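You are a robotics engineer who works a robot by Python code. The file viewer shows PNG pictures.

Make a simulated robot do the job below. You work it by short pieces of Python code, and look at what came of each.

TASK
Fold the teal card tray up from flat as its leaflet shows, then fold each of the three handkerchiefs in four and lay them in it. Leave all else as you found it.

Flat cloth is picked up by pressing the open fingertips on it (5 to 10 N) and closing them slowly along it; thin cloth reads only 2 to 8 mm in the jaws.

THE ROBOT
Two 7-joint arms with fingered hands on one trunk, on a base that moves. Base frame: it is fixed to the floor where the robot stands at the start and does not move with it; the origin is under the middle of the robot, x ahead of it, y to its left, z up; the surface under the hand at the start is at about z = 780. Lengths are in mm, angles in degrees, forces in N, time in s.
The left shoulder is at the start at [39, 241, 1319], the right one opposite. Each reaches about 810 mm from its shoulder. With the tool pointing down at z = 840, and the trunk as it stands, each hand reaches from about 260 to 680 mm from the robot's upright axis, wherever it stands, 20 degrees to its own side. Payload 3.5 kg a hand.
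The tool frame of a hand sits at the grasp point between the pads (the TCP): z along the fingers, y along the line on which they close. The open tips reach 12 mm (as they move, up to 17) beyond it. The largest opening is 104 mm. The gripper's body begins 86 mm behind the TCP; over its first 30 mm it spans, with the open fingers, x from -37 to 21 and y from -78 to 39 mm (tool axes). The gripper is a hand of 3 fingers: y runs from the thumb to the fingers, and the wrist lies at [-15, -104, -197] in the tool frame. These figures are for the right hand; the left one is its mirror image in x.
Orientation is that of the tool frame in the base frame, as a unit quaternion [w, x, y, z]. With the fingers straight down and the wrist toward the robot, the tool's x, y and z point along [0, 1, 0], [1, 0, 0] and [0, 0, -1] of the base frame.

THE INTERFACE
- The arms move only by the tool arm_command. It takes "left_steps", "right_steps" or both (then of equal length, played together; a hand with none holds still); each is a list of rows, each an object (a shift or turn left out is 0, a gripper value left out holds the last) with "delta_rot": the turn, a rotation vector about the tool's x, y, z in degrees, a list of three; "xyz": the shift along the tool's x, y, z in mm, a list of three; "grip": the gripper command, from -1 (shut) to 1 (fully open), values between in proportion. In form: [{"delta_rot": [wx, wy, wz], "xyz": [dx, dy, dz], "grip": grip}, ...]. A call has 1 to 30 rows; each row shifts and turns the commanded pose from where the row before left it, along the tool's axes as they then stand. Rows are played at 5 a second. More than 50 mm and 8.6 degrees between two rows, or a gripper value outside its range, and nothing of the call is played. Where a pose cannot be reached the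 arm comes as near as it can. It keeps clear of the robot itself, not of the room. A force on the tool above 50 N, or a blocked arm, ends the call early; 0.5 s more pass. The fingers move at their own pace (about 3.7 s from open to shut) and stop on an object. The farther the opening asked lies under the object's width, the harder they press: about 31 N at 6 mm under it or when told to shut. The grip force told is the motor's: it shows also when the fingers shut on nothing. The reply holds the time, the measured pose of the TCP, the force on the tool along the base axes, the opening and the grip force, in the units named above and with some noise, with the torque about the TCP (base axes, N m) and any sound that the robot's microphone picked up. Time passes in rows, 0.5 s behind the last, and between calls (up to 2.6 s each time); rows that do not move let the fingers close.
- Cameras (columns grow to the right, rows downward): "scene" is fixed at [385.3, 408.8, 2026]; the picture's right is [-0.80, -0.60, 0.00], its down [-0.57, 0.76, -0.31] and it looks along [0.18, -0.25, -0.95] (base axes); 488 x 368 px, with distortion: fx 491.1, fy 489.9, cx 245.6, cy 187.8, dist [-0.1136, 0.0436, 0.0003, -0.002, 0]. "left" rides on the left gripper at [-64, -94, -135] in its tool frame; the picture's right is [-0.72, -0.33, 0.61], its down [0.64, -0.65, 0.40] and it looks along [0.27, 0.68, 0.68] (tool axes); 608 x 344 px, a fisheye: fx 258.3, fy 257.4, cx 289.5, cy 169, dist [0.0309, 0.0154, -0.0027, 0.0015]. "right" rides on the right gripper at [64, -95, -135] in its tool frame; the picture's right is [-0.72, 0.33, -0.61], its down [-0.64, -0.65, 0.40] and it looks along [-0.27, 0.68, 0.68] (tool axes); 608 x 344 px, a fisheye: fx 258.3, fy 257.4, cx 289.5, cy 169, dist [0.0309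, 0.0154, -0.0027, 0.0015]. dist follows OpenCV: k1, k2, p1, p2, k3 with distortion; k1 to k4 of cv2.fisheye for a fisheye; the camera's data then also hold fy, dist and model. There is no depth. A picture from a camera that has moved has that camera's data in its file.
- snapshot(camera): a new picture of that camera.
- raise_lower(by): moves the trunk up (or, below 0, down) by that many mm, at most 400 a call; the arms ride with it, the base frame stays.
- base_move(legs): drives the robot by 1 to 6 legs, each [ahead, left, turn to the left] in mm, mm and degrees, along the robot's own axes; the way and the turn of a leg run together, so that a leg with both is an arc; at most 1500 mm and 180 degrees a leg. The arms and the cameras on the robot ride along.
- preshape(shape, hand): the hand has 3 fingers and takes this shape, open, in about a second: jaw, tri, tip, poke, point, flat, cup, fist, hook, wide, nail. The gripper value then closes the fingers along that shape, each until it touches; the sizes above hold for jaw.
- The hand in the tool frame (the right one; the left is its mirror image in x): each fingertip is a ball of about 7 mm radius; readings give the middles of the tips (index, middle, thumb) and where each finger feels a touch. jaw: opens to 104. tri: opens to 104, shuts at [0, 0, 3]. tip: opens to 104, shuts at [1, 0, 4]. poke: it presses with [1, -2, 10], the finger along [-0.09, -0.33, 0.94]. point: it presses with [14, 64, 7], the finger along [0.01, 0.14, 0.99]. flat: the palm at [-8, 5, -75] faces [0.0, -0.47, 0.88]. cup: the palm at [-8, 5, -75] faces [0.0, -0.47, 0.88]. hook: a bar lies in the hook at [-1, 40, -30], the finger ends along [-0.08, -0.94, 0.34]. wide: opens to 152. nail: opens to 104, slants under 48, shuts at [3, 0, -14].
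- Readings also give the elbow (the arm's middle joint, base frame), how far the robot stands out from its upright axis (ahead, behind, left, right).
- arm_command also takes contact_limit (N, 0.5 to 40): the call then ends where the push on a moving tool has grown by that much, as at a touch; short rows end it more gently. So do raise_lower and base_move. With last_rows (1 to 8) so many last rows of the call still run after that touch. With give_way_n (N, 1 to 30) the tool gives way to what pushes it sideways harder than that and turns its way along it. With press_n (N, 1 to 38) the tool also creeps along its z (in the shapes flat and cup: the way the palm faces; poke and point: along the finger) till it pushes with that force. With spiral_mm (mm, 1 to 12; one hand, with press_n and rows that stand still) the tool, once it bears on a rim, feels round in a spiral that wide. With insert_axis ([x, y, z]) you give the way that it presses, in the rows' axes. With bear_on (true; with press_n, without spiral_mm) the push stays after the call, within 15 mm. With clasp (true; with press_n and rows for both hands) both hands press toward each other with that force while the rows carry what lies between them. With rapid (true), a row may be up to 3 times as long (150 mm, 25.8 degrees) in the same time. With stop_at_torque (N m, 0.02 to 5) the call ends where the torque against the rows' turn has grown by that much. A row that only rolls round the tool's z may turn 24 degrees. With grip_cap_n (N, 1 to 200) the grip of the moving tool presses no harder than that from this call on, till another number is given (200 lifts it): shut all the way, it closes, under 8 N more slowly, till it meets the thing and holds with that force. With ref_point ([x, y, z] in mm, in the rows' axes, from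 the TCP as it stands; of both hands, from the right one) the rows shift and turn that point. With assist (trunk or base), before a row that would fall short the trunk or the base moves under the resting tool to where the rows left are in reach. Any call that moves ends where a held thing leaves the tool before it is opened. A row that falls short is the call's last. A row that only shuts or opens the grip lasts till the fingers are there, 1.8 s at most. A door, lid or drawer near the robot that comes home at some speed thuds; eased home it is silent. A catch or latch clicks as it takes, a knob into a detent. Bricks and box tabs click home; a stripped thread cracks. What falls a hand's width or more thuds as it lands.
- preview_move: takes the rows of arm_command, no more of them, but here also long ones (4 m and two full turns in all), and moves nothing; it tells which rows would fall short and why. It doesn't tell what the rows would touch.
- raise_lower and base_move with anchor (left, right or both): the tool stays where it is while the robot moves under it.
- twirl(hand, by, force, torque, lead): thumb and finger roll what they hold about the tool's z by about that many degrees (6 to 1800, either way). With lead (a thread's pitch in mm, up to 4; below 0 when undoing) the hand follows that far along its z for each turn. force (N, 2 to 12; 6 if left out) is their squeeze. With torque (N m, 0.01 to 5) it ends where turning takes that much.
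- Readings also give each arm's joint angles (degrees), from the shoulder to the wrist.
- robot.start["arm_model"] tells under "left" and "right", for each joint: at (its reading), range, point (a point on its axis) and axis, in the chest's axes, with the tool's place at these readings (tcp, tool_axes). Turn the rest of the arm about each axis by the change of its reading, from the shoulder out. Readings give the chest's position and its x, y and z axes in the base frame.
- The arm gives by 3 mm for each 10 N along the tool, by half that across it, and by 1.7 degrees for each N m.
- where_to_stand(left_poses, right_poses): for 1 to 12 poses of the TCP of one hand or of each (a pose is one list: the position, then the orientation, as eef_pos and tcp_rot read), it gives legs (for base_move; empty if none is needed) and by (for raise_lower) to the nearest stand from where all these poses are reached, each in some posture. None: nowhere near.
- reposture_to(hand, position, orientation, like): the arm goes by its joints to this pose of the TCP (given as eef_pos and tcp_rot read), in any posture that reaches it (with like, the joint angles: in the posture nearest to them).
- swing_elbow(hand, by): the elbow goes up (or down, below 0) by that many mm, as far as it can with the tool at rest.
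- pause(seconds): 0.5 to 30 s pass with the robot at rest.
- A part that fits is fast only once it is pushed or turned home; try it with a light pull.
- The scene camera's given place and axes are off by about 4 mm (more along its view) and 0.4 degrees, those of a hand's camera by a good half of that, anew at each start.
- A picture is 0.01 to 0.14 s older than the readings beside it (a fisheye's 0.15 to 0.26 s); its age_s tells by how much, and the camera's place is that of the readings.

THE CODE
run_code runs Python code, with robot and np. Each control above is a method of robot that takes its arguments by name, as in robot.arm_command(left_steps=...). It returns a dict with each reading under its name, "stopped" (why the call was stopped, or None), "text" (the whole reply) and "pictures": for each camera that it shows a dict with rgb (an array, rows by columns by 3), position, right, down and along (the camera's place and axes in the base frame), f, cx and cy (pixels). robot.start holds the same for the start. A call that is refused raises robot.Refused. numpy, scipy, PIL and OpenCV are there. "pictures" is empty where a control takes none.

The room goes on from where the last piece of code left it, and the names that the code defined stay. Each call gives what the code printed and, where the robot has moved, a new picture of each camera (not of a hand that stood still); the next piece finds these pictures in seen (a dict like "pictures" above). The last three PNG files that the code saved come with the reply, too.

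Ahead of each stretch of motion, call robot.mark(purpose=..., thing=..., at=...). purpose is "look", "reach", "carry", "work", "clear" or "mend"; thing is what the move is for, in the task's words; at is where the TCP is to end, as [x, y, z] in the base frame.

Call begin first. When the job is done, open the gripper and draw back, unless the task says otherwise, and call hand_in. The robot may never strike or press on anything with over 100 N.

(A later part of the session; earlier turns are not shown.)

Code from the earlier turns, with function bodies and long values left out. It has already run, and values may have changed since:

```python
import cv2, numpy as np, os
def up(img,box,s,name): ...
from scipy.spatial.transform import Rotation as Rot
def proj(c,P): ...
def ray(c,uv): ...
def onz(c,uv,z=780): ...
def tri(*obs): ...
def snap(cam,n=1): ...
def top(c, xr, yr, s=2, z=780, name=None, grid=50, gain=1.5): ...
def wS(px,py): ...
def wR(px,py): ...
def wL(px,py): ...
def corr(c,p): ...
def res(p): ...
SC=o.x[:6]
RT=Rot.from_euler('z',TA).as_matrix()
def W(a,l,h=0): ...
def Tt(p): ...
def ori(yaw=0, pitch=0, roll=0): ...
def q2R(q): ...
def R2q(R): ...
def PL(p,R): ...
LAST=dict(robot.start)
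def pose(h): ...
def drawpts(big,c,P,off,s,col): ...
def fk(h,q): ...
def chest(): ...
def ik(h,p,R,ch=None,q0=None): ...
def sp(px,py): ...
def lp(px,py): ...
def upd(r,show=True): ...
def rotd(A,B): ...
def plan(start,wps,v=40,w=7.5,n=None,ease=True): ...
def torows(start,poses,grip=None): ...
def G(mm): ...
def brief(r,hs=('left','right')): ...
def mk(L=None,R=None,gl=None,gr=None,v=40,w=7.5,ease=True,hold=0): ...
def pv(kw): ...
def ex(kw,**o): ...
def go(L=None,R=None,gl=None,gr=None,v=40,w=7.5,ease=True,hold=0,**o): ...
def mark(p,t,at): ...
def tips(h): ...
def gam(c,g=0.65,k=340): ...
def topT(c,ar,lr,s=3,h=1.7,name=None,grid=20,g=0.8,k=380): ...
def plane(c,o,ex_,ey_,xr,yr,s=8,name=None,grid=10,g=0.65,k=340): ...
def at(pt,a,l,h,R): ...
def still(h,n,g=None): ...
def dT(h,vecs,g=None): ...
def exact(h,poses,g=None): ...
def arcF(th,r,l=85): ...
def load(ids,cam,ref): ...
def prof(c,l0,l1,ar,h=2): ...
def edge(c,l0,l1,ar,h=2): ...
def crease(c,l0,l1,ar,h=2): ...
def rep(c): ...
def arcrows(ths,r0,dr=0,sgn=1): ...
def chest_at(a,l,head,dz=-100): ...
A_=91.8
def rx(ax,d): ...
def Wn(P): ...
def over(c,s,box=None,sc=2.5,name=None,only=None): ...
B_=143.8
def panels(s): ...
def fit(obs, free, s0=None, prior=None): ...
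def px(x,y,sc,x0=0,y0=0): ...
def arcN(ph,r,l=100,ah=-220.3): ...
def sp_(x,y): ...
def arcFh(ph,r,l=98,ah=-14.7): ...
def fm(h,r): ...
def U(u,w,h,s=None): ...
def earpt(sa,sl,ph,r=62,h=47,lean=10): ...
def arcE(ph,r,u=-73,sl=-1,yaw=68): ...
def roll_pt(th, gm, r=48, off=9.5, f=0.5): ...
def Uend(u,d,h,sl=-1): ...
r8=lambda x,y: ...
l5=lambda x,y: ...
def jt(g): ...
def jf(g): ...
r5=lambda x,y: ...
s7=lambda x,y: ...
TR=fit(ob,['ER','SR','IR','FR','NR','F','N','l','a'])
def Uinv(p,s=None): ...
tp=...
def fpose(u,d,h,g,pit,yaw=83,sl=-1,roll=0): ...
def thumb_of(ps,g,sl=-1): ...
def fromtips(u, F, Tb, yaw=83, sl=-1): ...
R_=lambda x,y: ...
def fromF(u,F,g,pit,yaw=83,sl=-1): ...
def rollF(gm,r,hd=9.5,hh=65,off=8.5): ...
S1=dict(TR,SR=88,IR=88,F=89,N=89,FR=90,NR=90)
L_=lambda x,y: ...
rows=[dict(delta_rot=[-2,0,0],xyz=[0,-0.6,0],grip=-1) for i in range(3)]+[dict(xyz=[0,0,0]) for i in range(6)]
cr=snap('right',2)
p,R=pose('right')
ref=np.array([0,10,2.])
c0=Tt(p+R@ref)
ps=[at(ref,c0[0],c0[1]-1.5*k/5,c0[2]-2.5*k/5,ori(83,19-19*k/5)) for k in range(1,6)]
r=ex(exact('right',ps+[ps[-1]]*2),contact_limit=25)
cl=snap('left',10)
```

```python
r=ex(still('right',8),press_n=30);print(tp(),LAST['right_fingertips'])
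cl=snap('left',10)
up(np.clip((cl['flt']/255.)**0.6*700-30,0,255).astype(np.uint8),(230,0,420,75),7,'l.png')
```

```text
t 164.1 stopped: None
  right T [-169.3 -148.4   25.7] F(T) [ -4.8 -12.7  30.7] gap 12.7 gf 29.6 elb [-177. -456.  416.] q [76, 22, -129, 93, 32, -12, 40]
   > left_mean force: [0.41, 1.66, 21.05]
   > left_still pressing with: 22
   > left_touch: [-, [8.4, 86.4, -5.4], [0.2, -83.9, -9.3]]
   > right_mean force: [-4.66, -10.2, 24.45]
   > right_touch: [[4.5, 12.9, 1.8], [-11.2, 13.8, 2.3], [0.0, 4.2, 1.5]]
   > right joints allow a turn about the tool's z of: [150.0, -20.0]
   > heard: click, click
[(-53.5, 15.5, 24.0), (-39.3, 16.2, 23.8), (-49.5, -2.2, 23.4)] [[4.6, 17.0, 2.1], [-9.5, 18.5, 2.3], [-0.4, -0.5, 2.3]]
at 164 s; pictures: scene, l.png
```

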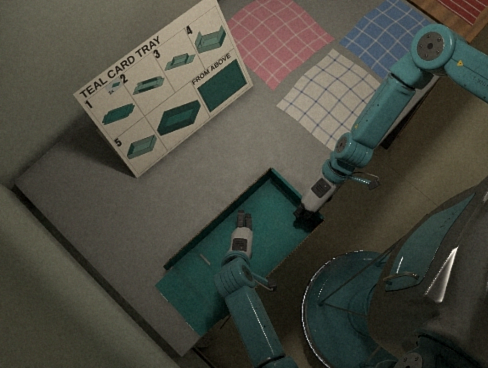

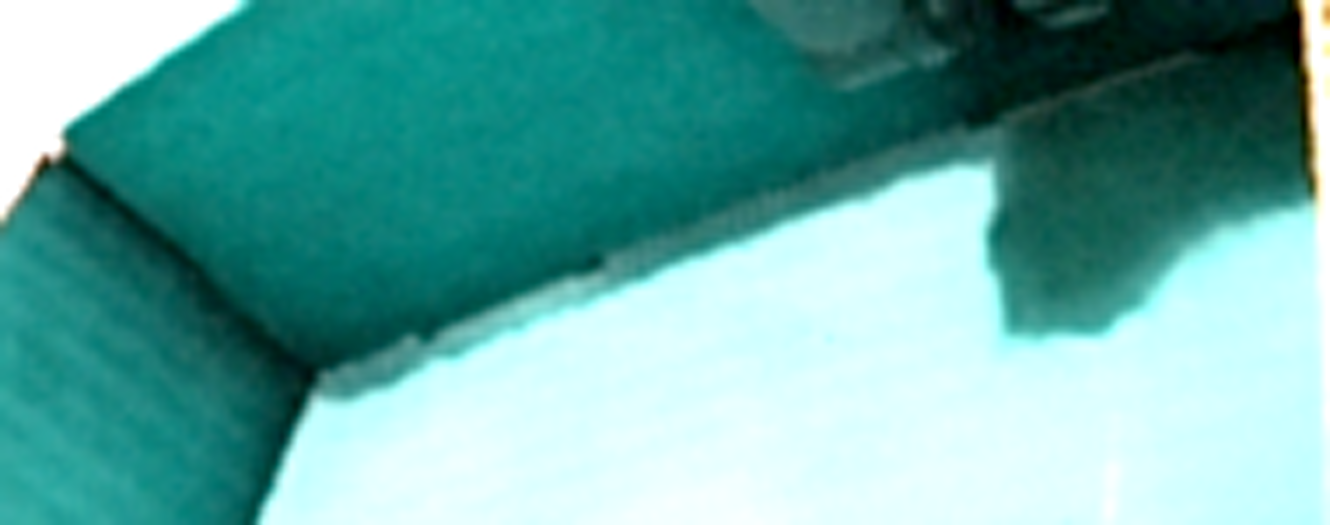

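```python
TR.update(ER=91,SR=88,IR=91,FR=90,NR=90,F=86,N=86)
TR0=dict(TR)
def leftpath(ty):
    y0=ty-90;out={}
    def earF(sa,ph,r=62,h=47,extra=0):
        t=np.radians(ph);off=8.5+8.5*abs(np.cos(t))+2*np.sin(t)+extra
        u=sa*(A_+3.5-r*np.sin(t)+off*np.cos(t));w=141.3+r*np.cos(t)+off*np.sin(t);return u,B_-w,h
    out['far']=[fpose(*earF(1,ph),80,10,y0+10,1) for ph in (0,45,90,138)]
    out['near']=[fpose(*earF(-1,ph),80,10,y0+10,1) for ph in (0,45,90,138)]
    out['raise']=[fpose(-50,-r*np.cos(np.radians(ps)),1.5+r*np.sin(np.radians(ps)),g,p,y0+dy,1) for ps,r,g,p,dy in [(-14,145,80,52,15),(-14,119,80,52,15),(20,119,75,52,12),(50,119,65,48,8),(86,119,55,40,4)]]
    out['roll']=[fromtips(-47,F,Tb,y0+4,1)[0] for F,Tb in [((50,75),(-9,45)),((45,44),(-7,37)),((20,16),(-7,18))]]
    return out
for (a0,l0,ty,ba,bl,hd,dz) in [(-40,-110,40,-524,-258,6.3,-100),(-40,-110,40,-524,-258,6.3,-60)]:
    TR.update(a=a0,l=l0,yaw=ty);ch=chest_at(ba,bl,hd,dz);q=None
    print('---',a0,l0,ty,dz)
    for k,v in leftpath(ty).items():
        for ps in v:
            e,q,el=ik('left',*ps,ch=ch,q0=q);print(k,round(e,1),Tt(ps[0]).round(),q.round(),el.round(),Tt(ps[0]+ps[1]@[15,-104,-197]).round())
    q=[21.6,29.5,-40.7,81.0,57.0,-45.2,-38.0]
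    for T_,y in((dict(TR,a=-111.6,l=-105.7,yaw=-3.1),-3),(TR,ty)):
        for hh in(110,32):
            ps=at([0,0,0],*U(-94,-10,hh,T_),ori(y,-4));e,q2,el=ik('right',*ps,ch=ch,q0=[30,25,-60,90,40,-30,10]);print('R',round(e,1),Tt(ps[0]).round(),q2.round(),el.round())
TR.update(TR0)
```

```text
--- -40 -110 40 -100
far 0.0 [-122.  147.   43.] [  3.  53.  -4.  96.  88. -53. -52.] [-495.  228.  253.] [-217.  246.  218.]
far 0.0 [-156.  110.   43.] [ -8.  53.  -0. 108.  82. -48. -45.] [-528.  226.  256.] [-251.  209.  218.]
far 0.0 [-150.   56.   43.] [ -5.  48.  -6. 114.  69. -50. -34.] [-520.  208.  232.] [-245.  156.  218.]
far 0.0 [-114.   27.   43.] [  6.  42. -12. 111.  62. -54. -30.] [-482.  187.  209.] [-209.  126.  218.]
near 0.0 [-294.    2.   43.] [-42.  37.  10. 138.  58. -46. -37.] [-661.  156.  259.] [-389.  102.  218.]
near 0.0 [-252.   29.   43.] [-32.  41.   9. 131.  63. -48. -36.] [-622.  177.  245.] [-347.  128.  218.]
near 0.0 [-201.   14.   43.] [-17.  39.   1. 126.  58. -54. -31.] [-570.  169.  211.] [-296.  113.  218.]
near 0.0 [-178.  -27.   43.] [ -9.  33.  -7. 126.  49. -59. -26.] [-542.  142.  184.] [-273.   72.  218.]
raise 0.1 [-289.   92.  -69.] [ -15.   13.   33.   62.  119.  -87. -127.] [-577.   59.  158.] [-460.  231.  -29.]
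raise 0.0 [-273.   73.  -62.] [ -16.   10.   32.   68.  117.  -84. -125.] [-579.   45.  156.] [-444.  211.  -23.]
raise 0.0 [-268.   71.    9.] [ -23.   10.   33.   89.  118.  -80. -110.] [-613.   42.  169.] [-432.  218.   48.]
raise 0.0 [-243.   45.   66.] [-25.  12.  30. 107. 111. -73. -95.] [-623.   50.  176.] [-394.  200.  120.]
raise 0.0 [-198.   -6.  101.] [-19.  14.  22. 120.  93. -66. -74.] [-594.   61.  165.] [-330.  153.  185.]
roll 0.0 [-159.  -48.   63.] [-10.  11.  10. 120.  68. -66. -60.] [-549.   46.  148.] [-276.   95.  188.]
roll 0.0 [-159.  -47.   44.] [ -3.  12.   2. 122.  45. -79. -44.] [-509.   49.  142.] [-241.   59.  222.]
roll 0.0 [-166.  -37.   20.] [  1.  13.  -3. 119.  36. -85. -39.] [-492.   52.  142.] [-224.   44.  220.]
R 0.0 [-206. -111.  110.] [  21.  -20.  -63.  102.  -30. -113.   59.] [-366. -354.  175.]
R 0.0 [-206. -111.   32.] [  21.  -14.  -67.   93.  -25. -102.   70.] [-363. -383.  163.]
R 0.0 [-106. -178.  110.] [ 47.  12. -61. 110.  23. -89.  37.] [-225. -503.  216.]
R 0.0 [-106. -178.   32.] [ 38.  12. -62. 101.  16. -77.  33.] [-261. -506.  188.]
--- -40 -110 40 -60
far 0.0 [-122.  147.   43.] [  5.  49.  -9.  87.  89. -51. -59.] [-489.  214.  278.] [-217.  246.  218.]
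far 0.0 [-156.  110.   43.] [ -5.  50.  -7. 100.  83. -45. -52.] [-524.  215.  281.] [-251.  209.  218.]
far 0.0 [-150.   56.   43.] [ -3.  45. -11. 106.  70. -46. -40.] [-519.  196.  261.] [-245.  156.  218.]
far 0.0 [-114.   27.   43.] [  6.  39. -16. 102.  63. -49. -36.] [-484.  175.  241.] [-209.  126.  218.]
near 0.0 [-294.    2.   43.] [-38.  39.   2. 129.  58. -39. -39.] [-653.  163.  290.] [-389.  102.  218.]
near 0.0 [-252.   29.   43.] [-29.  42.   2. 123.  64. -42. -40.] [-616.  179.  278.] [-347.  128.  218.]
near 0.0 [-201.   14.   43.] [-15.  39.  -5. 118.  59. -48. -36.] [-570.  166.  246.] [-296.  113.  218.]
near 0.0 [-178.  -27.   43.] [ -9.  32. -11. 117.  49. -52. -31.] [-545.  138.  221.] [-273.   72.  218.]
raise 0.0 [-289.   92.  -69.] [ -3.  40. -46.  40.  13.  80.  19.] [-528.  162.  233.] [-460.  231.  -29.]
raise 0.0 [-273.   73.  -62.] [ -4.  41. -45.  49.  14.  73.  17.] [-533.  168.  238.] [-444.  211.  -23.]
raise 0.0 [-268.   71.    9.] [-14.  56. -41.  76.  19.  62.  15.] [-558.  222.  298.] [-432.  218.   48.]
raise 0.0 [-243.   45.   66.] [-16.  67. -38.  97.  23.  47.  14.] [-550.  254.  346.] [-394.  200.  120.]
raise 0.0 [-198.   -6.  101.] [ -3.  71. -42. 111.  20.  23.  22.] [-520.  264.  358.] [-330.  153.  185.]
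roll 0.0 [-159.  -48.   63.] [ 24.  63. -66. 111.  20.   2.  26.] [-460.  250.  332.] [-276.   95.  188.]
roll 0.0 [-159.  -47.   44.] [ 41.  60. -79. 113.  39. -23.  15.] [-414.  245.  341.] [-241.   59.  222.]
roll 0.0 [-166.  -37.   20.] [ 46.  56. -82. 111.  44. -35.  12.] [-393.  235.  335.] [-224.   44.  220.]
R 0.0 [-206. -111.  110.] [  23.  -15.  -66.   96.  -23. -108.   68.] [-355. -375.  212.]
R 0.0 [-206. -111.   32.] [ 20. -13. -68.  86. -24. -95.  74.] [-368. -390.  202.]
R 0.0 [-106. -178.  110.] [ 42.  12. -62. 104.  21. -82.  34.] [-248. -506.  245.]
R 0.0 [-106. -178.   32.] [ 35.  11. -63.  93.  15. -69.  31.] [-278. -503.  223.]
at 164 s; pictures: none, as the robot has not moved
```

```python
p,R=pose('left');t=Tt(p)
tgt=(W(t[0]-5,t[1]+25,128),ori(-46,4))
mark('clear','teal card tray',tgt[0])
r=go(L=[(W(t[0],t[1],60),R),tgt],v=30);brief(r,['right'])
```

```text
t 166.5 stopped: None
  left T [-112.4   68.2  115.9] F(T) [-0.3  0.3  0. ] gap 151.9 gf 0.0 elb [-432.  278.  300.] q [22, 41, -34, 105, 57, -58, -21]
   > right_touch: [[4.1, 13.8, 2.0], [-11.1, 15.0, 2.2], [0.1, 5.3, 2.4]]
   > left joints allow a turn about the tool's z of: [170.0, -120.0]
t 166.5 stopped: None
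  right T [-168.  -146.    25.7] F(T) [-3.5 -7.3 27.7] gap 12.9 gf 30.9 elb [-177. -455.  416.] q [76, 22, -129, 93, 32, -11, 40]
   > right_touch: [[4.1, 13.8, 2.0], [-11.1, 15.0, 2.2], [0.1, 5.3, 2.4]]
   > left joints allow a turn about the tool's z of: [170.0, -120.0]
at 166 s; pictures: scene, left
```

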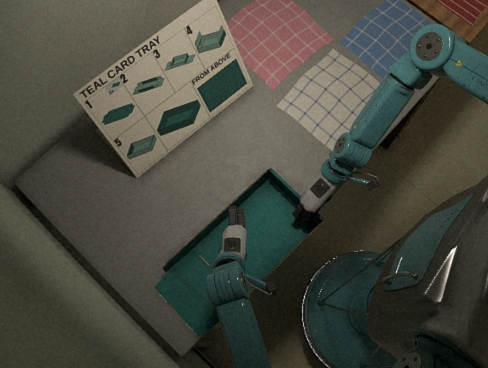

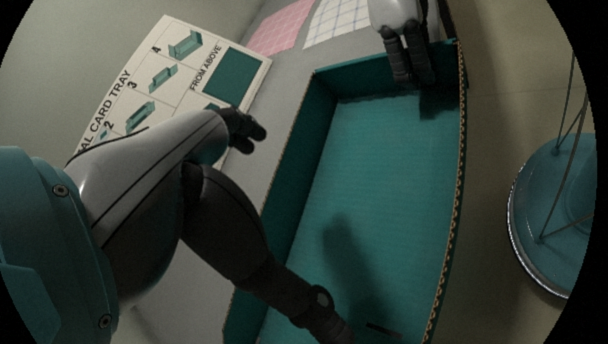

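```python
p,R=pose('right');t=Tt(p)
mark('carry','teal card tray',W(t[0],t[1]-100,t[2]))
r=ex(dT('right',[[0,-0.5,4],[0,-0.5,3.5]]),grip_cap_n=18)
v=RT@np.array([0,-100,0.])
r=upd(robot.base_move(legs=[[float(v[0]),float(v[1]),0]],anchor='left'),False);brief(r);print(r['robot x, y, heading'],r['stands out'])
```

```text
t 167.3 stopped: None
  right T [-167.8 -146.9   26.6] F(T) [-0.8 -1.4 10.6] gap 13.3 gf 18.7 elb [-176. -455.  419.] q [77, 22, -130, 94, 33, -12, 40]
   > right_touch: [[4.3, 14.8, 3.1], [-11.3, 16.0, 1.3], [0.7, 5.0, 1.8]]
   > right joints allow a turn about the tool's z of: [150.0, -170.0]
t 169.8 stopped: None
  left T [-111.2   69.8  114.7] F(T) [-0.1 -0.4 -0.1] gap 151.9 gf 0.1 elb [-451.  214.  331.] q [20, 50, -27, 96, 75, -56, -38]
  right T [-168.4 -244.    26.6] F(T) [-0.1  4.4  9.7] gap 13.9 gf 18.2 elb [-175. -553.  418.] q [77, 21, -130, 94, 33, -11, 40]
   > right_touch: [[5.9, 15.1, 4.0], [-10.8, 16.9, 3.0], [1.3, 7.8, 1.4]]
[78.9, -26.4, -0.0] [520.0, 240.0, 540.0, 400.0]
at 170 s; pictures: scene, right
```

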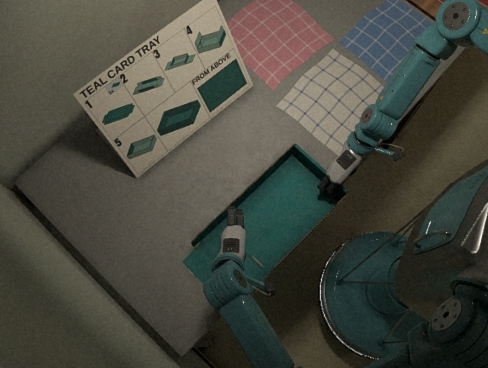

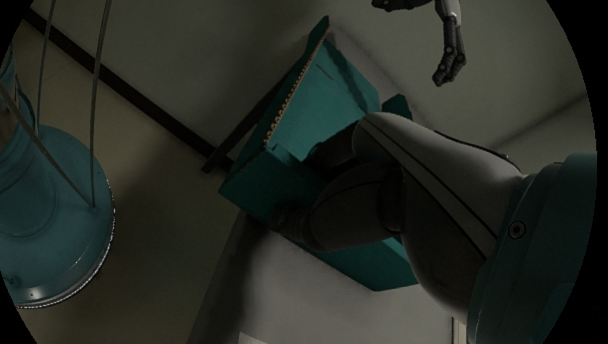

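```python
cs=corr(snap('scene',4),SC);cr=snap('right',3);cl=snap('left',3)
TR.update(a=-110.5,l=-101.5,yaw=-3.1)
over(cs,TR,(170,130,360,320),5.5,'s.png');over(cr,TR,(170,0,450,310),3,'r.png');over(cl,TR,None,2,'l.png')
print(Tt([78.9,-26.4,0]))
```

```text
[-527.89719053 -255.96368146 -780.3       ]
at 170 s; pictures: s.png, r.png, l.png
```

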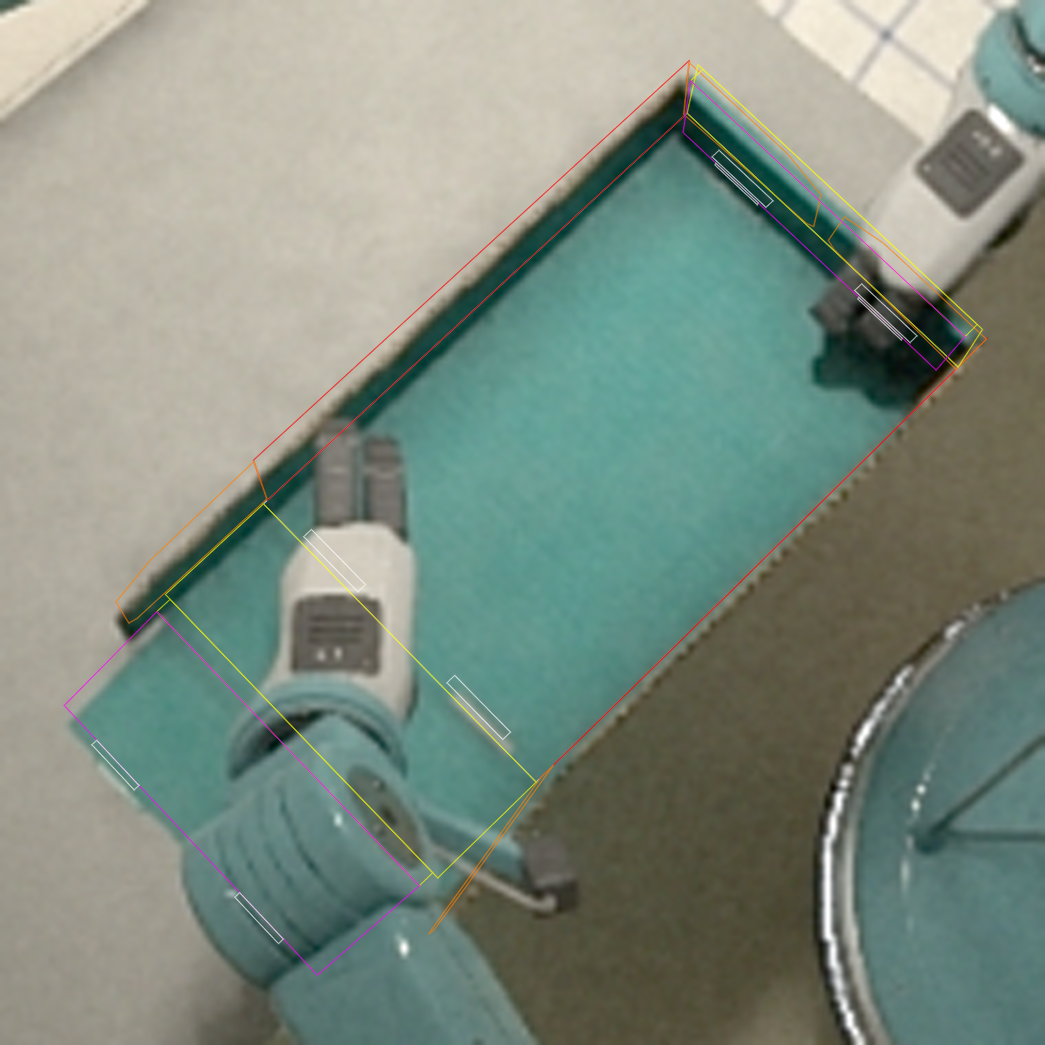

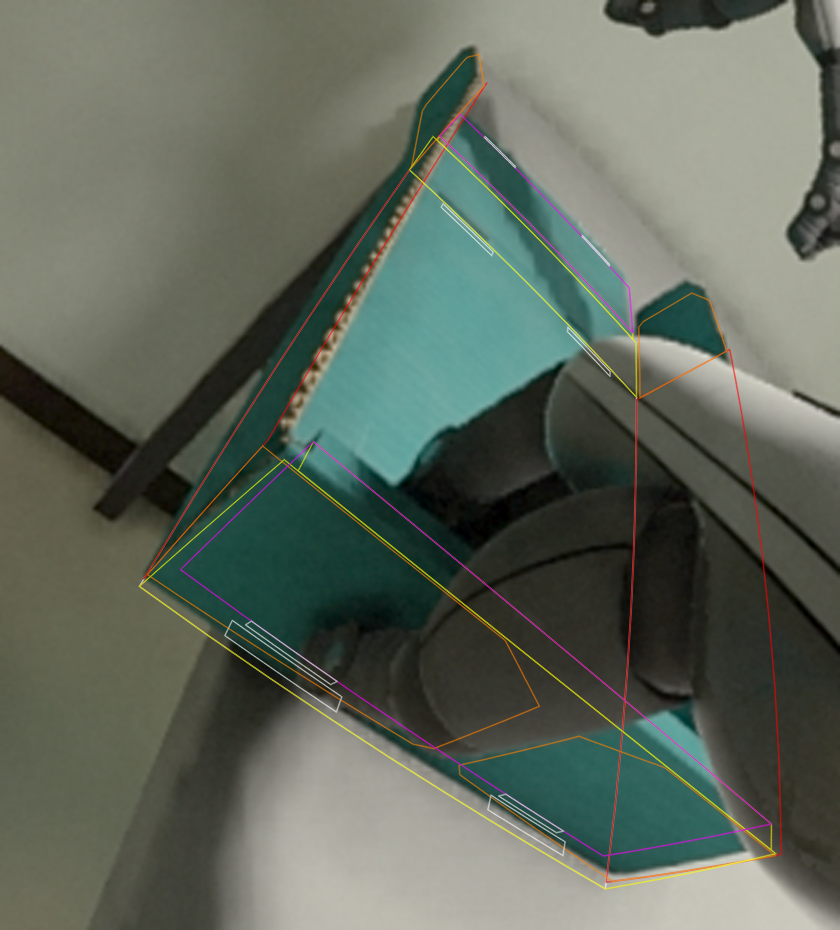

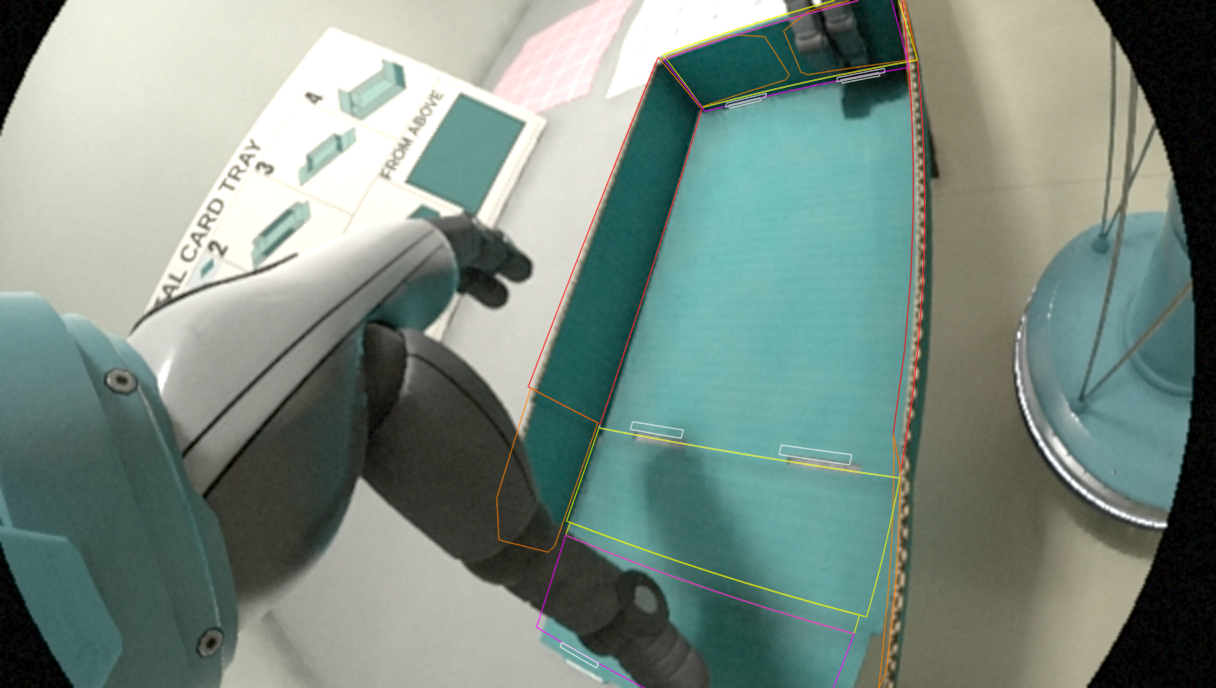

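```python
TR.update(a=-113.5,l=-96.5,yaw=-2.5,F=88,N=88)
p,R=pose('right');t=Tt(p)
Rn=ori(-2.5,3)
g1=at([0,0,0],*U(-93.5,-25,73),Rn)
wps=[(W(t[0],t[1]+2,88),R),(W(t[0]-14,t[1]+45,104),ori(45,2)),at([0,0,0],*U(-94,-30,98),ori(3,3)),g1]
kw=mk(R=wps,v=32,w=8);pv(kw)
mark('clear','teal card tray: right end',W(t[0],t[1],88))
r=ex(still('right',1,G(42)))
mark('reach','teal card tray: near long wall',g1[0])
r=go(R=wps,gr=G(42),v=32,w=8)
mark('reach','teal card tray: left ears',pose('left')[0])
r=upd(robot.preshape(shape='jaw',hand='left'),False)
cs=corr(snap('scene',4),SC);cr=snap('right',3)
over(cs,TR,(170,130,360,320),5.5,'s.png');over(cr,TR,None,2,'r.png')
```

```text
preview 14 rows: every row is in reach
right fingertips at the last pose, as now bent (base frame): [[432.0, 77.0, 852.0], [432.0, 61.0, 852.0], [414.0, 75.0, 853.0]]
t 172.5 stopped: None
  right T [-168.9 -244.9   26.6] F(T) [-0.4  0.7  0.3] gap 42.2 gf 0.1 elb [-175. -554.  417.] q [77, 22, -130, 94, 33, -12, 40]
   > left_mean force: [-0.39, 0.09, 0.08]
   > right_mean force: [-0.74, 0.9, 0.69]
   > right joints allow a turn about the tool's z of: [150.0, -20.0]
t 175.9 stopped: None
  right T [-208.4 -117.    73.7] F(T) [-0.5  0.8  0.4] gap 42.2 gf 0.0 elb [-287. -404.  283.] q [41, -8, -93, 85, -2, -100, 100]
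   > right joints allow a turn about the tool's z of: [10.0, -100.0]
at 177 s; pictures: scene, right, left, s.png, r.png
```

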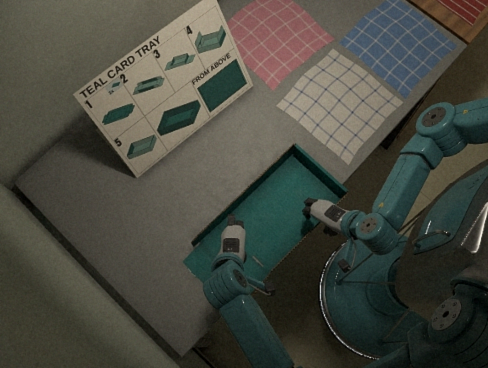

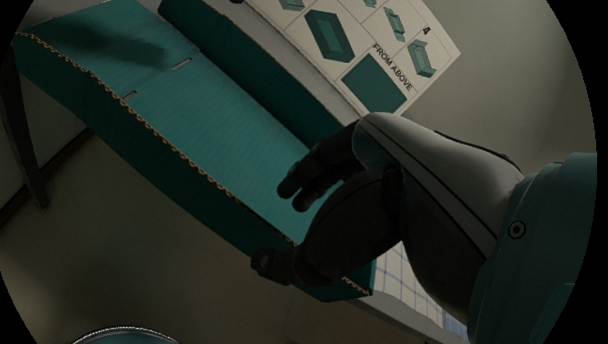

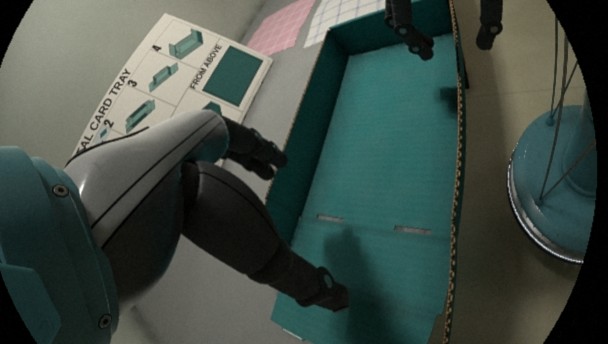

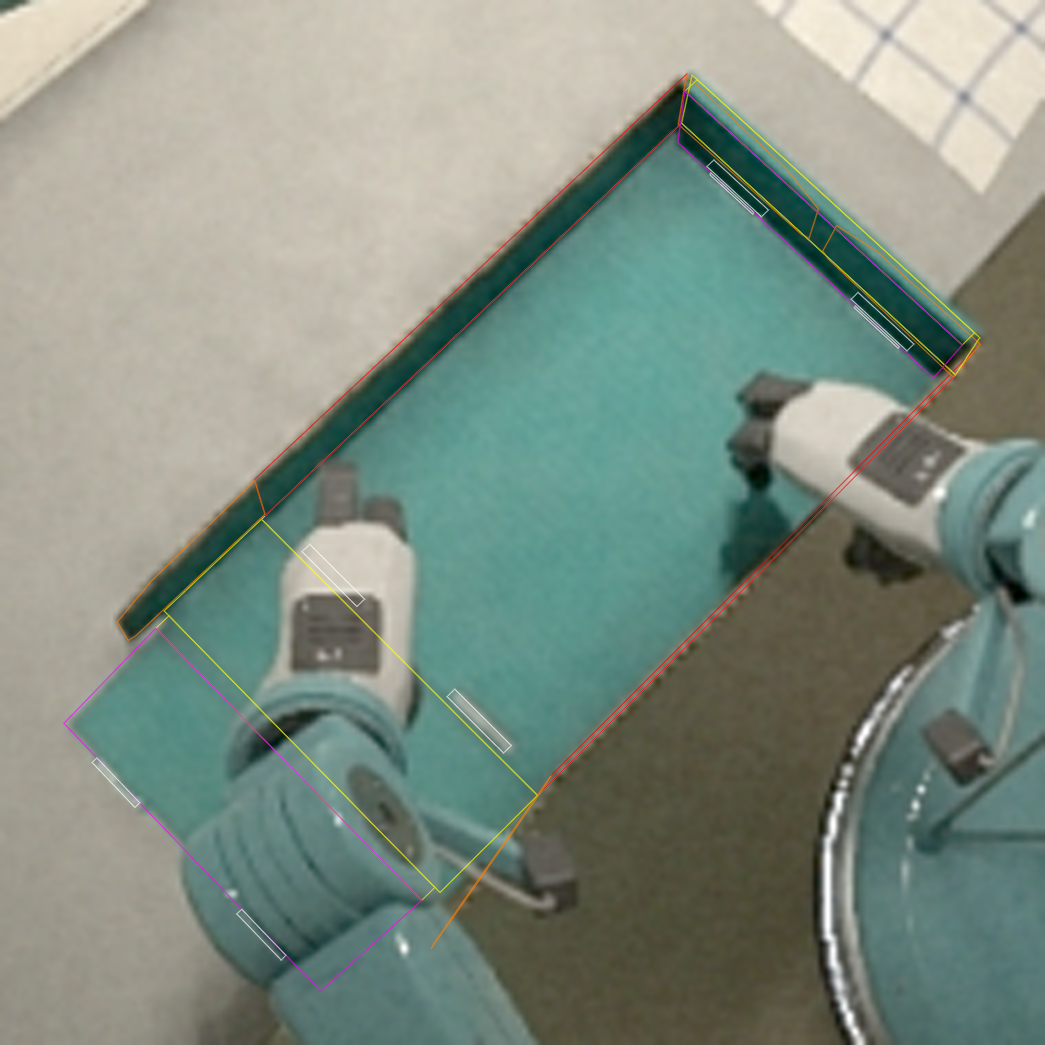

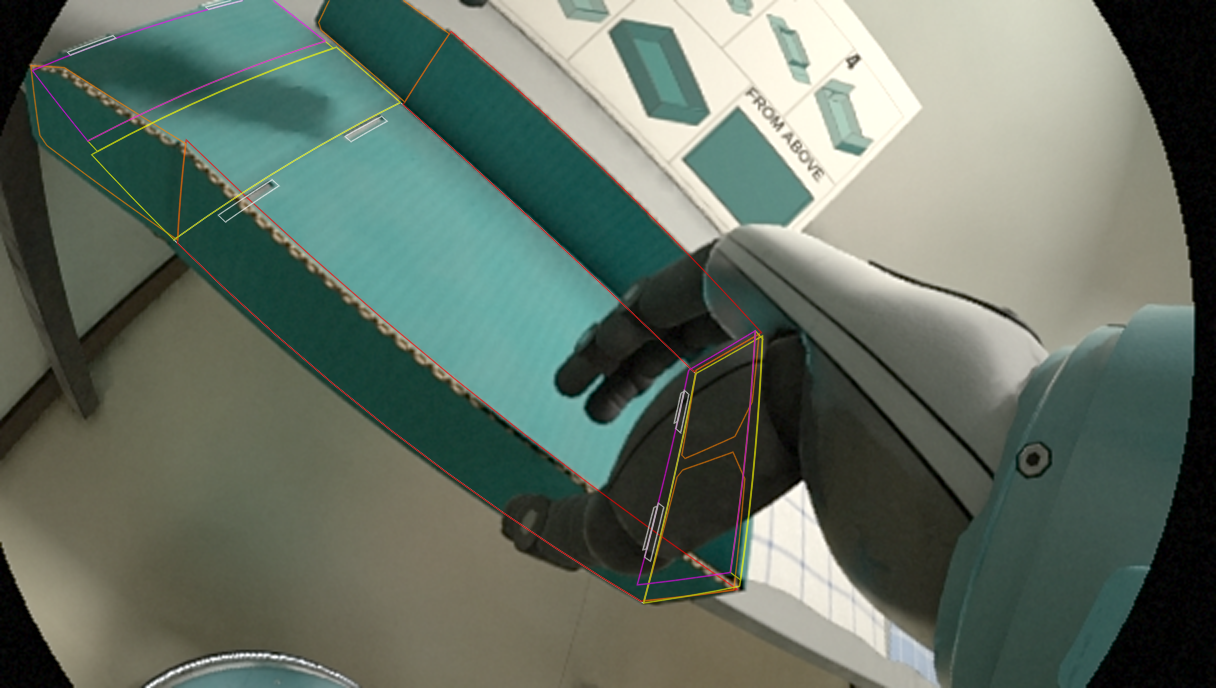

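```python
mark('reach','teal card tray: near long wall',pose('right')[0]-[0,0,40])
r=upd(robot.raise_lower(by=-40),False);brief(r)
r=ex(still('right',2,-1),grip_cap_n=20);print(LAST['right_fingertips'])
def earF(sa,ph,r=62,h=47,extra=0,lean=1.5):
    t=np.radians(ph);off=8.5+8.5*abs(np.cos(t))+2*np.sin(t)+extra
    u=sa*(A_+lean-r*np.sin(t)+off*np.cos(t));w=141.3+r*np.cos(t)+off*np.sin(t);return u,B_-w,h
def carry(h,T0,T1,n=6,dz=0):
    p,R=pose(h);loc=Uinv(Tt(p),T0);out=[]
    for k in range(1,n+1):
        s=k/n;Tk={key:T0[key]+(T1[key]-T0[key])*s for key in('a','l','yaw')}
        q=U(loc[0],loc[1],Tt(p)[2]+dz,Tk);out.append((W(*q),Rot.from_euler('z',Tk['yaw']-T0['yaw'],degrees=True).as_matrix()@R))
    return out
T0=dict(TR);T1=dict(TR,a=-40,l=-110,yaw=40)
Rw=carry('right',T0,T1)
TR.update(T1);y0=-50
Lr=fpose(*earF(1,0,62,100,12),80,8,y0+10,1)
pl,Rl=pose('left');tl=Tt(pl)
Lw=[(W(tl[0],tl[1]+15,103),Rl),Lr]
TR.update(T0)
kw=mk(L=Lw,R=Rw,gl=G(80),v=20,w=6);pv(kw)
```

```text
t 178.6 stopped: None
  left T [-110.8   69.4   75.3] F(T) [0.  0.  0.1] gap 95.2 gf 0.1 elb [-451.  218.  293.] q [20, 51, -26, 98, 75, -55, -38]
  right T [-208.2 -117.7   33.9] F(T) [-0.9  0.2 -0.3] gap 42.2 gf 0.0 elb [-282. -404.  240.] q [41, -8, -93, 87, -2, -101, 100]
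t 181.0 stopped: None
  right T [-208.3 -117.5   33.2] F(T) [-0.5  0.1 -0.3] gap 0.6 gf 19.4 elb [-282. -403.  240.] q [41, -8, -93, 86, -2, -101, 100]
   > left_mean force: [-0.08, -0.19, 0.22]
   > right_mean force: [-0.69, 0.32, -0.13]
   > right_touch: [[4.2, -0.9, 3.3], [-11.0, -1.0, 3.5], [-0.1, -4.3, 1.5]]
   > right joints allow a turn about the tool's z of: [10.0, -100.0]
[[4.9, 3.1, 4.0], [-11.4, 4.4, 3.1], [-1.1, -8.8, 1.8]]
preview 9 rows: every row is in reach
left fingertips at the last pose, as now bent (base frame): [[569.0, 288.0, 885.0], [582.0, 299.0, 883.0], [492.0, 377.0, 869.0]]
right fingertips at the last pose, as now bent (base frame): [[517.0, -3.0, 810.0], [526.0, -15.0, 811.0], [509.0, -14.0, 812.0]]
at 181 s; pictures: scene, right, left
```

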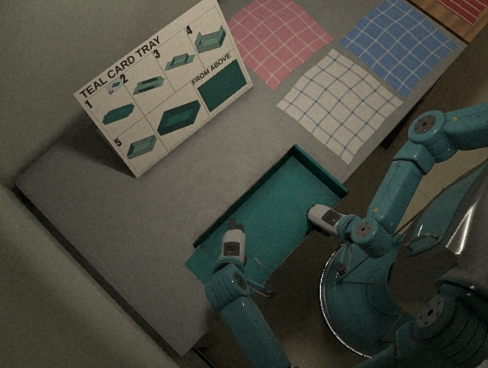

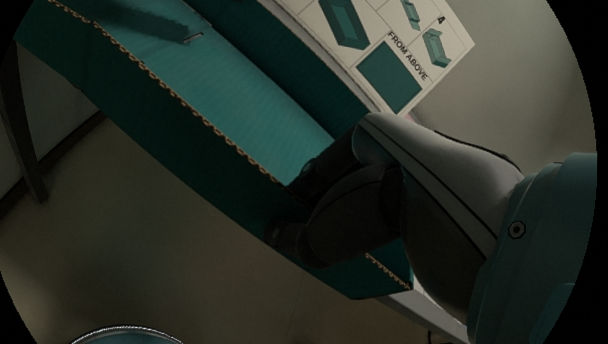

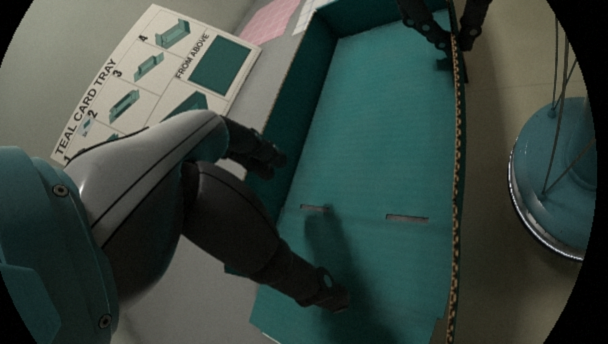

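```python
mark('carry','teal card tray',Rw[-1][0])
r=ex(kw)
TR.update(T1)
cs=corr(snap('scene',4),SC);cr=snap('right',3);cl=snap('left',3)
over(cs,TR,(170,110,360,330),5,'s.png');over(cr,TR,None,2,'r.png');over(cl,TR,None,2,'l.png')
```

```text
t 184.0 stopped: None
  left T [-115.3  152.6   98.3] F(T) [-0.4 -0.4  0.4] gap 78.3 gf 0.0 elb [-483.  240.  319.] q [11, 58, -15, 93, 91, -51, -49]
  right T [ -95.1 -189.6   33.7] F(T) [-0.2  1.3  0. ] gap 0.0 gf 19.3 elb [-209. -543.  297.] q [57, 20, -93, 96, 16, -55, 62]
   > right_touch: [[5.5, -0.9, 2.7], [-9.9, -0.8, 2.9], [0.3, -3.0, 1.4]]
   > left joints allow a turn about the tool's z of: [140.0, -270.0]
   > right joints allow a turn about the tool's z of: [100.0, -40.0]
at 184 s; pictures: scene, right, left, s.png, r.png, l.png
```

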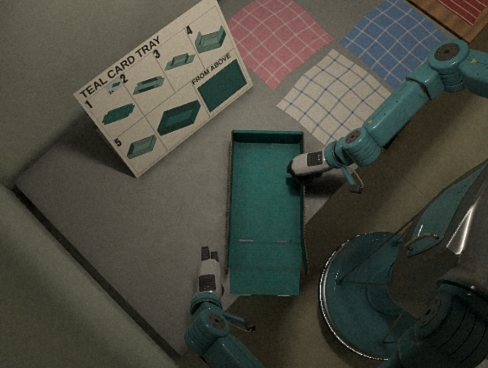

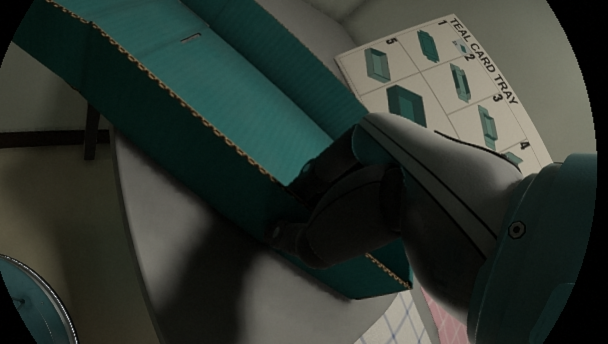

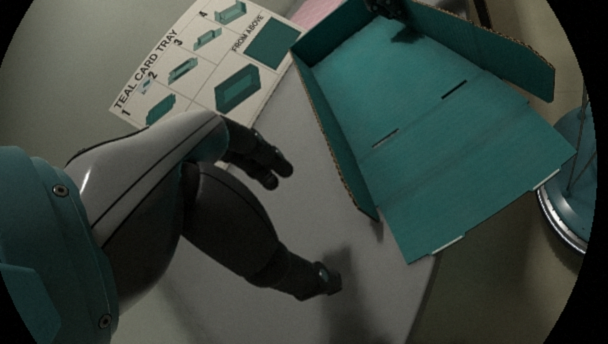

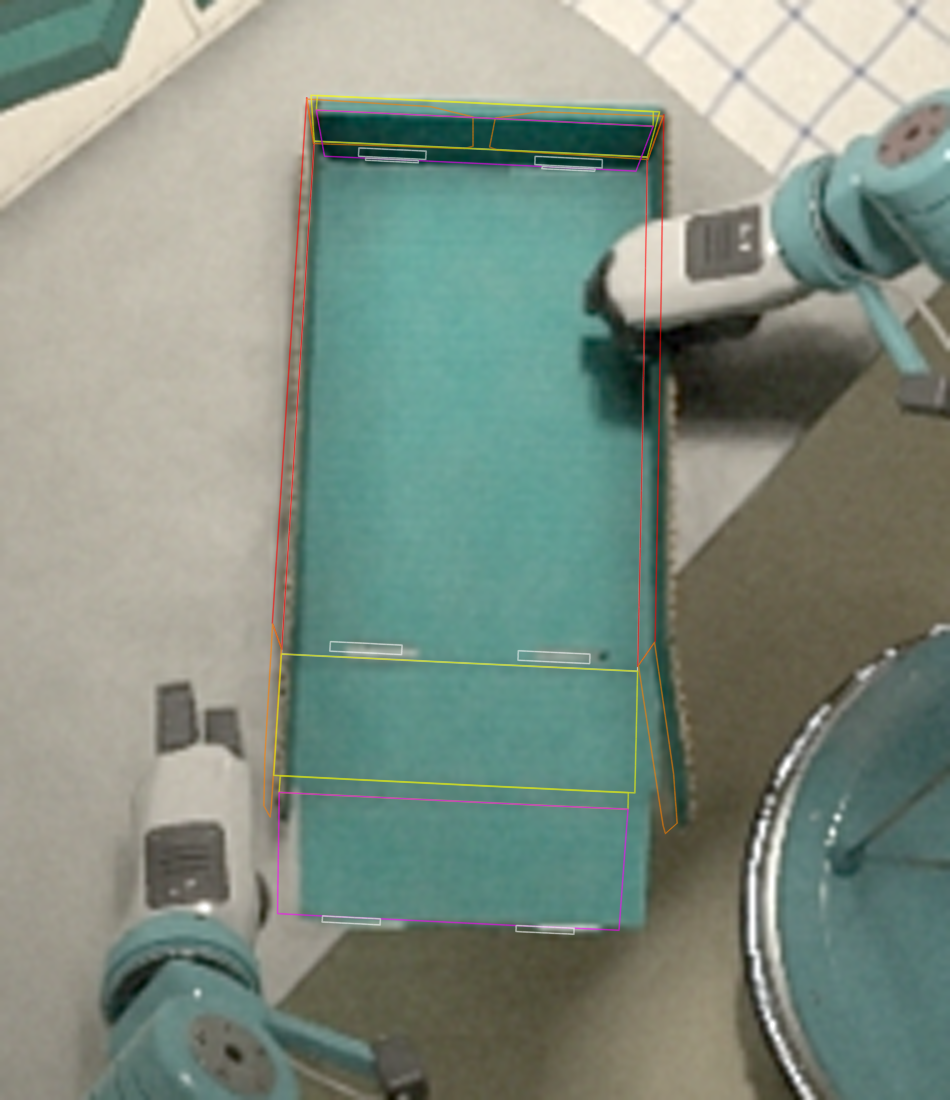

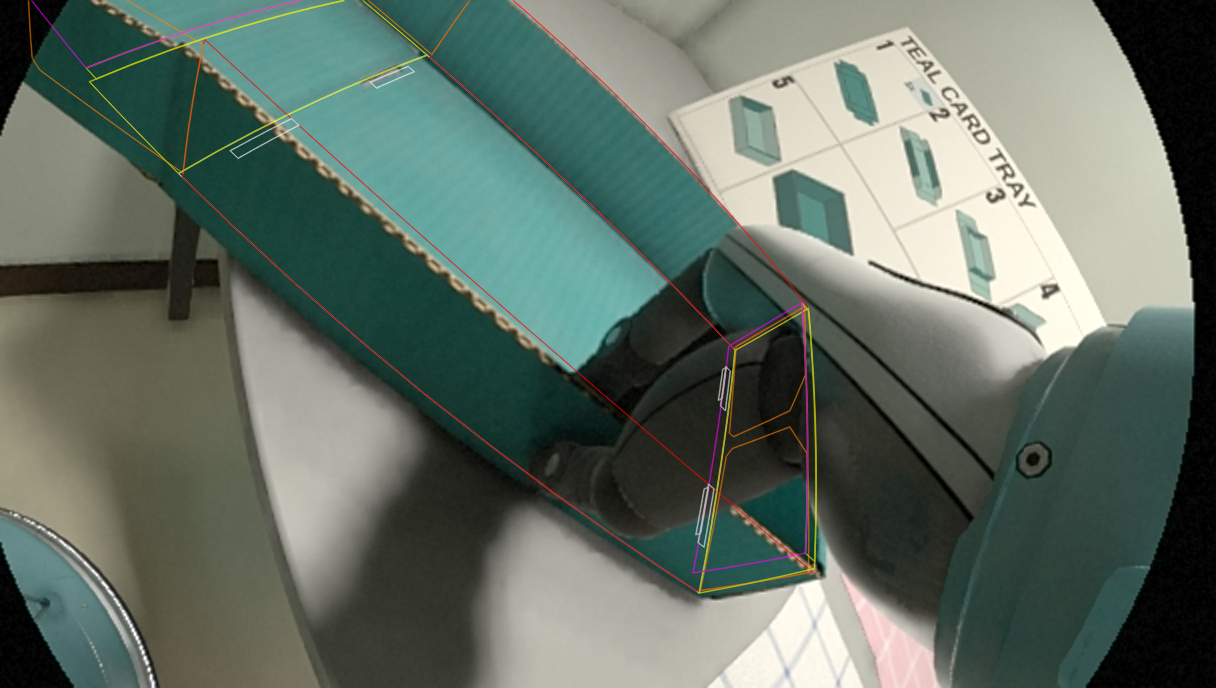

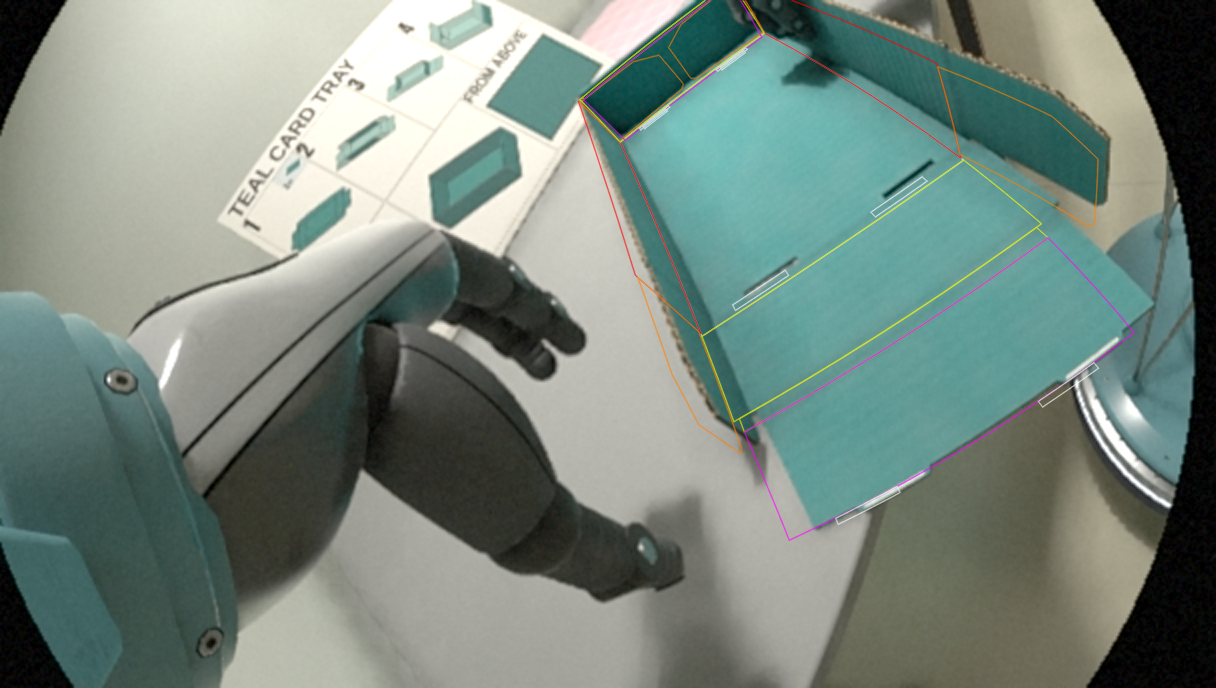

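```python
mark('work','teal card tray: hold it down',pose('right')[0])
r=ex(still('right',4),press_n=18,bear_on=True)
cs=corr(snap('scene',4),SC);cr=snap('right',3);cl=snap('left',3)
TR.update(a=-44,l=-113,yaw=41.7)
over(cs,TR,(170,110,360,330),5,'s.png');over(cl,TR,(280,0,608,290),4,'l.png')
```

```text
t 185.0 stopped: None
  right T [ -94.2 -188.5   31. ] F(T) [-2.7 -3.8 17.3] gap 0.1 gf 20.3 elb [-210. -541.  295.] q [56, 20, -93, 95, 16, -54, 62]
   > left_mean force: [-0.13, -0.23, 0.27]
   > right_mean force: [-2.34, -1.84, 11.88]
   > right_still pressing with: 18
   > right_touch: [[4.8, -1.6, 3.0], [-10.0, -2.1, 2.2], [-0.3, -4.8, 1.8]]
   > right joints allow a turn about the tool's z of: [90.0, -40.0]
at 185 s; pictures: scene, s.png, l.png
```

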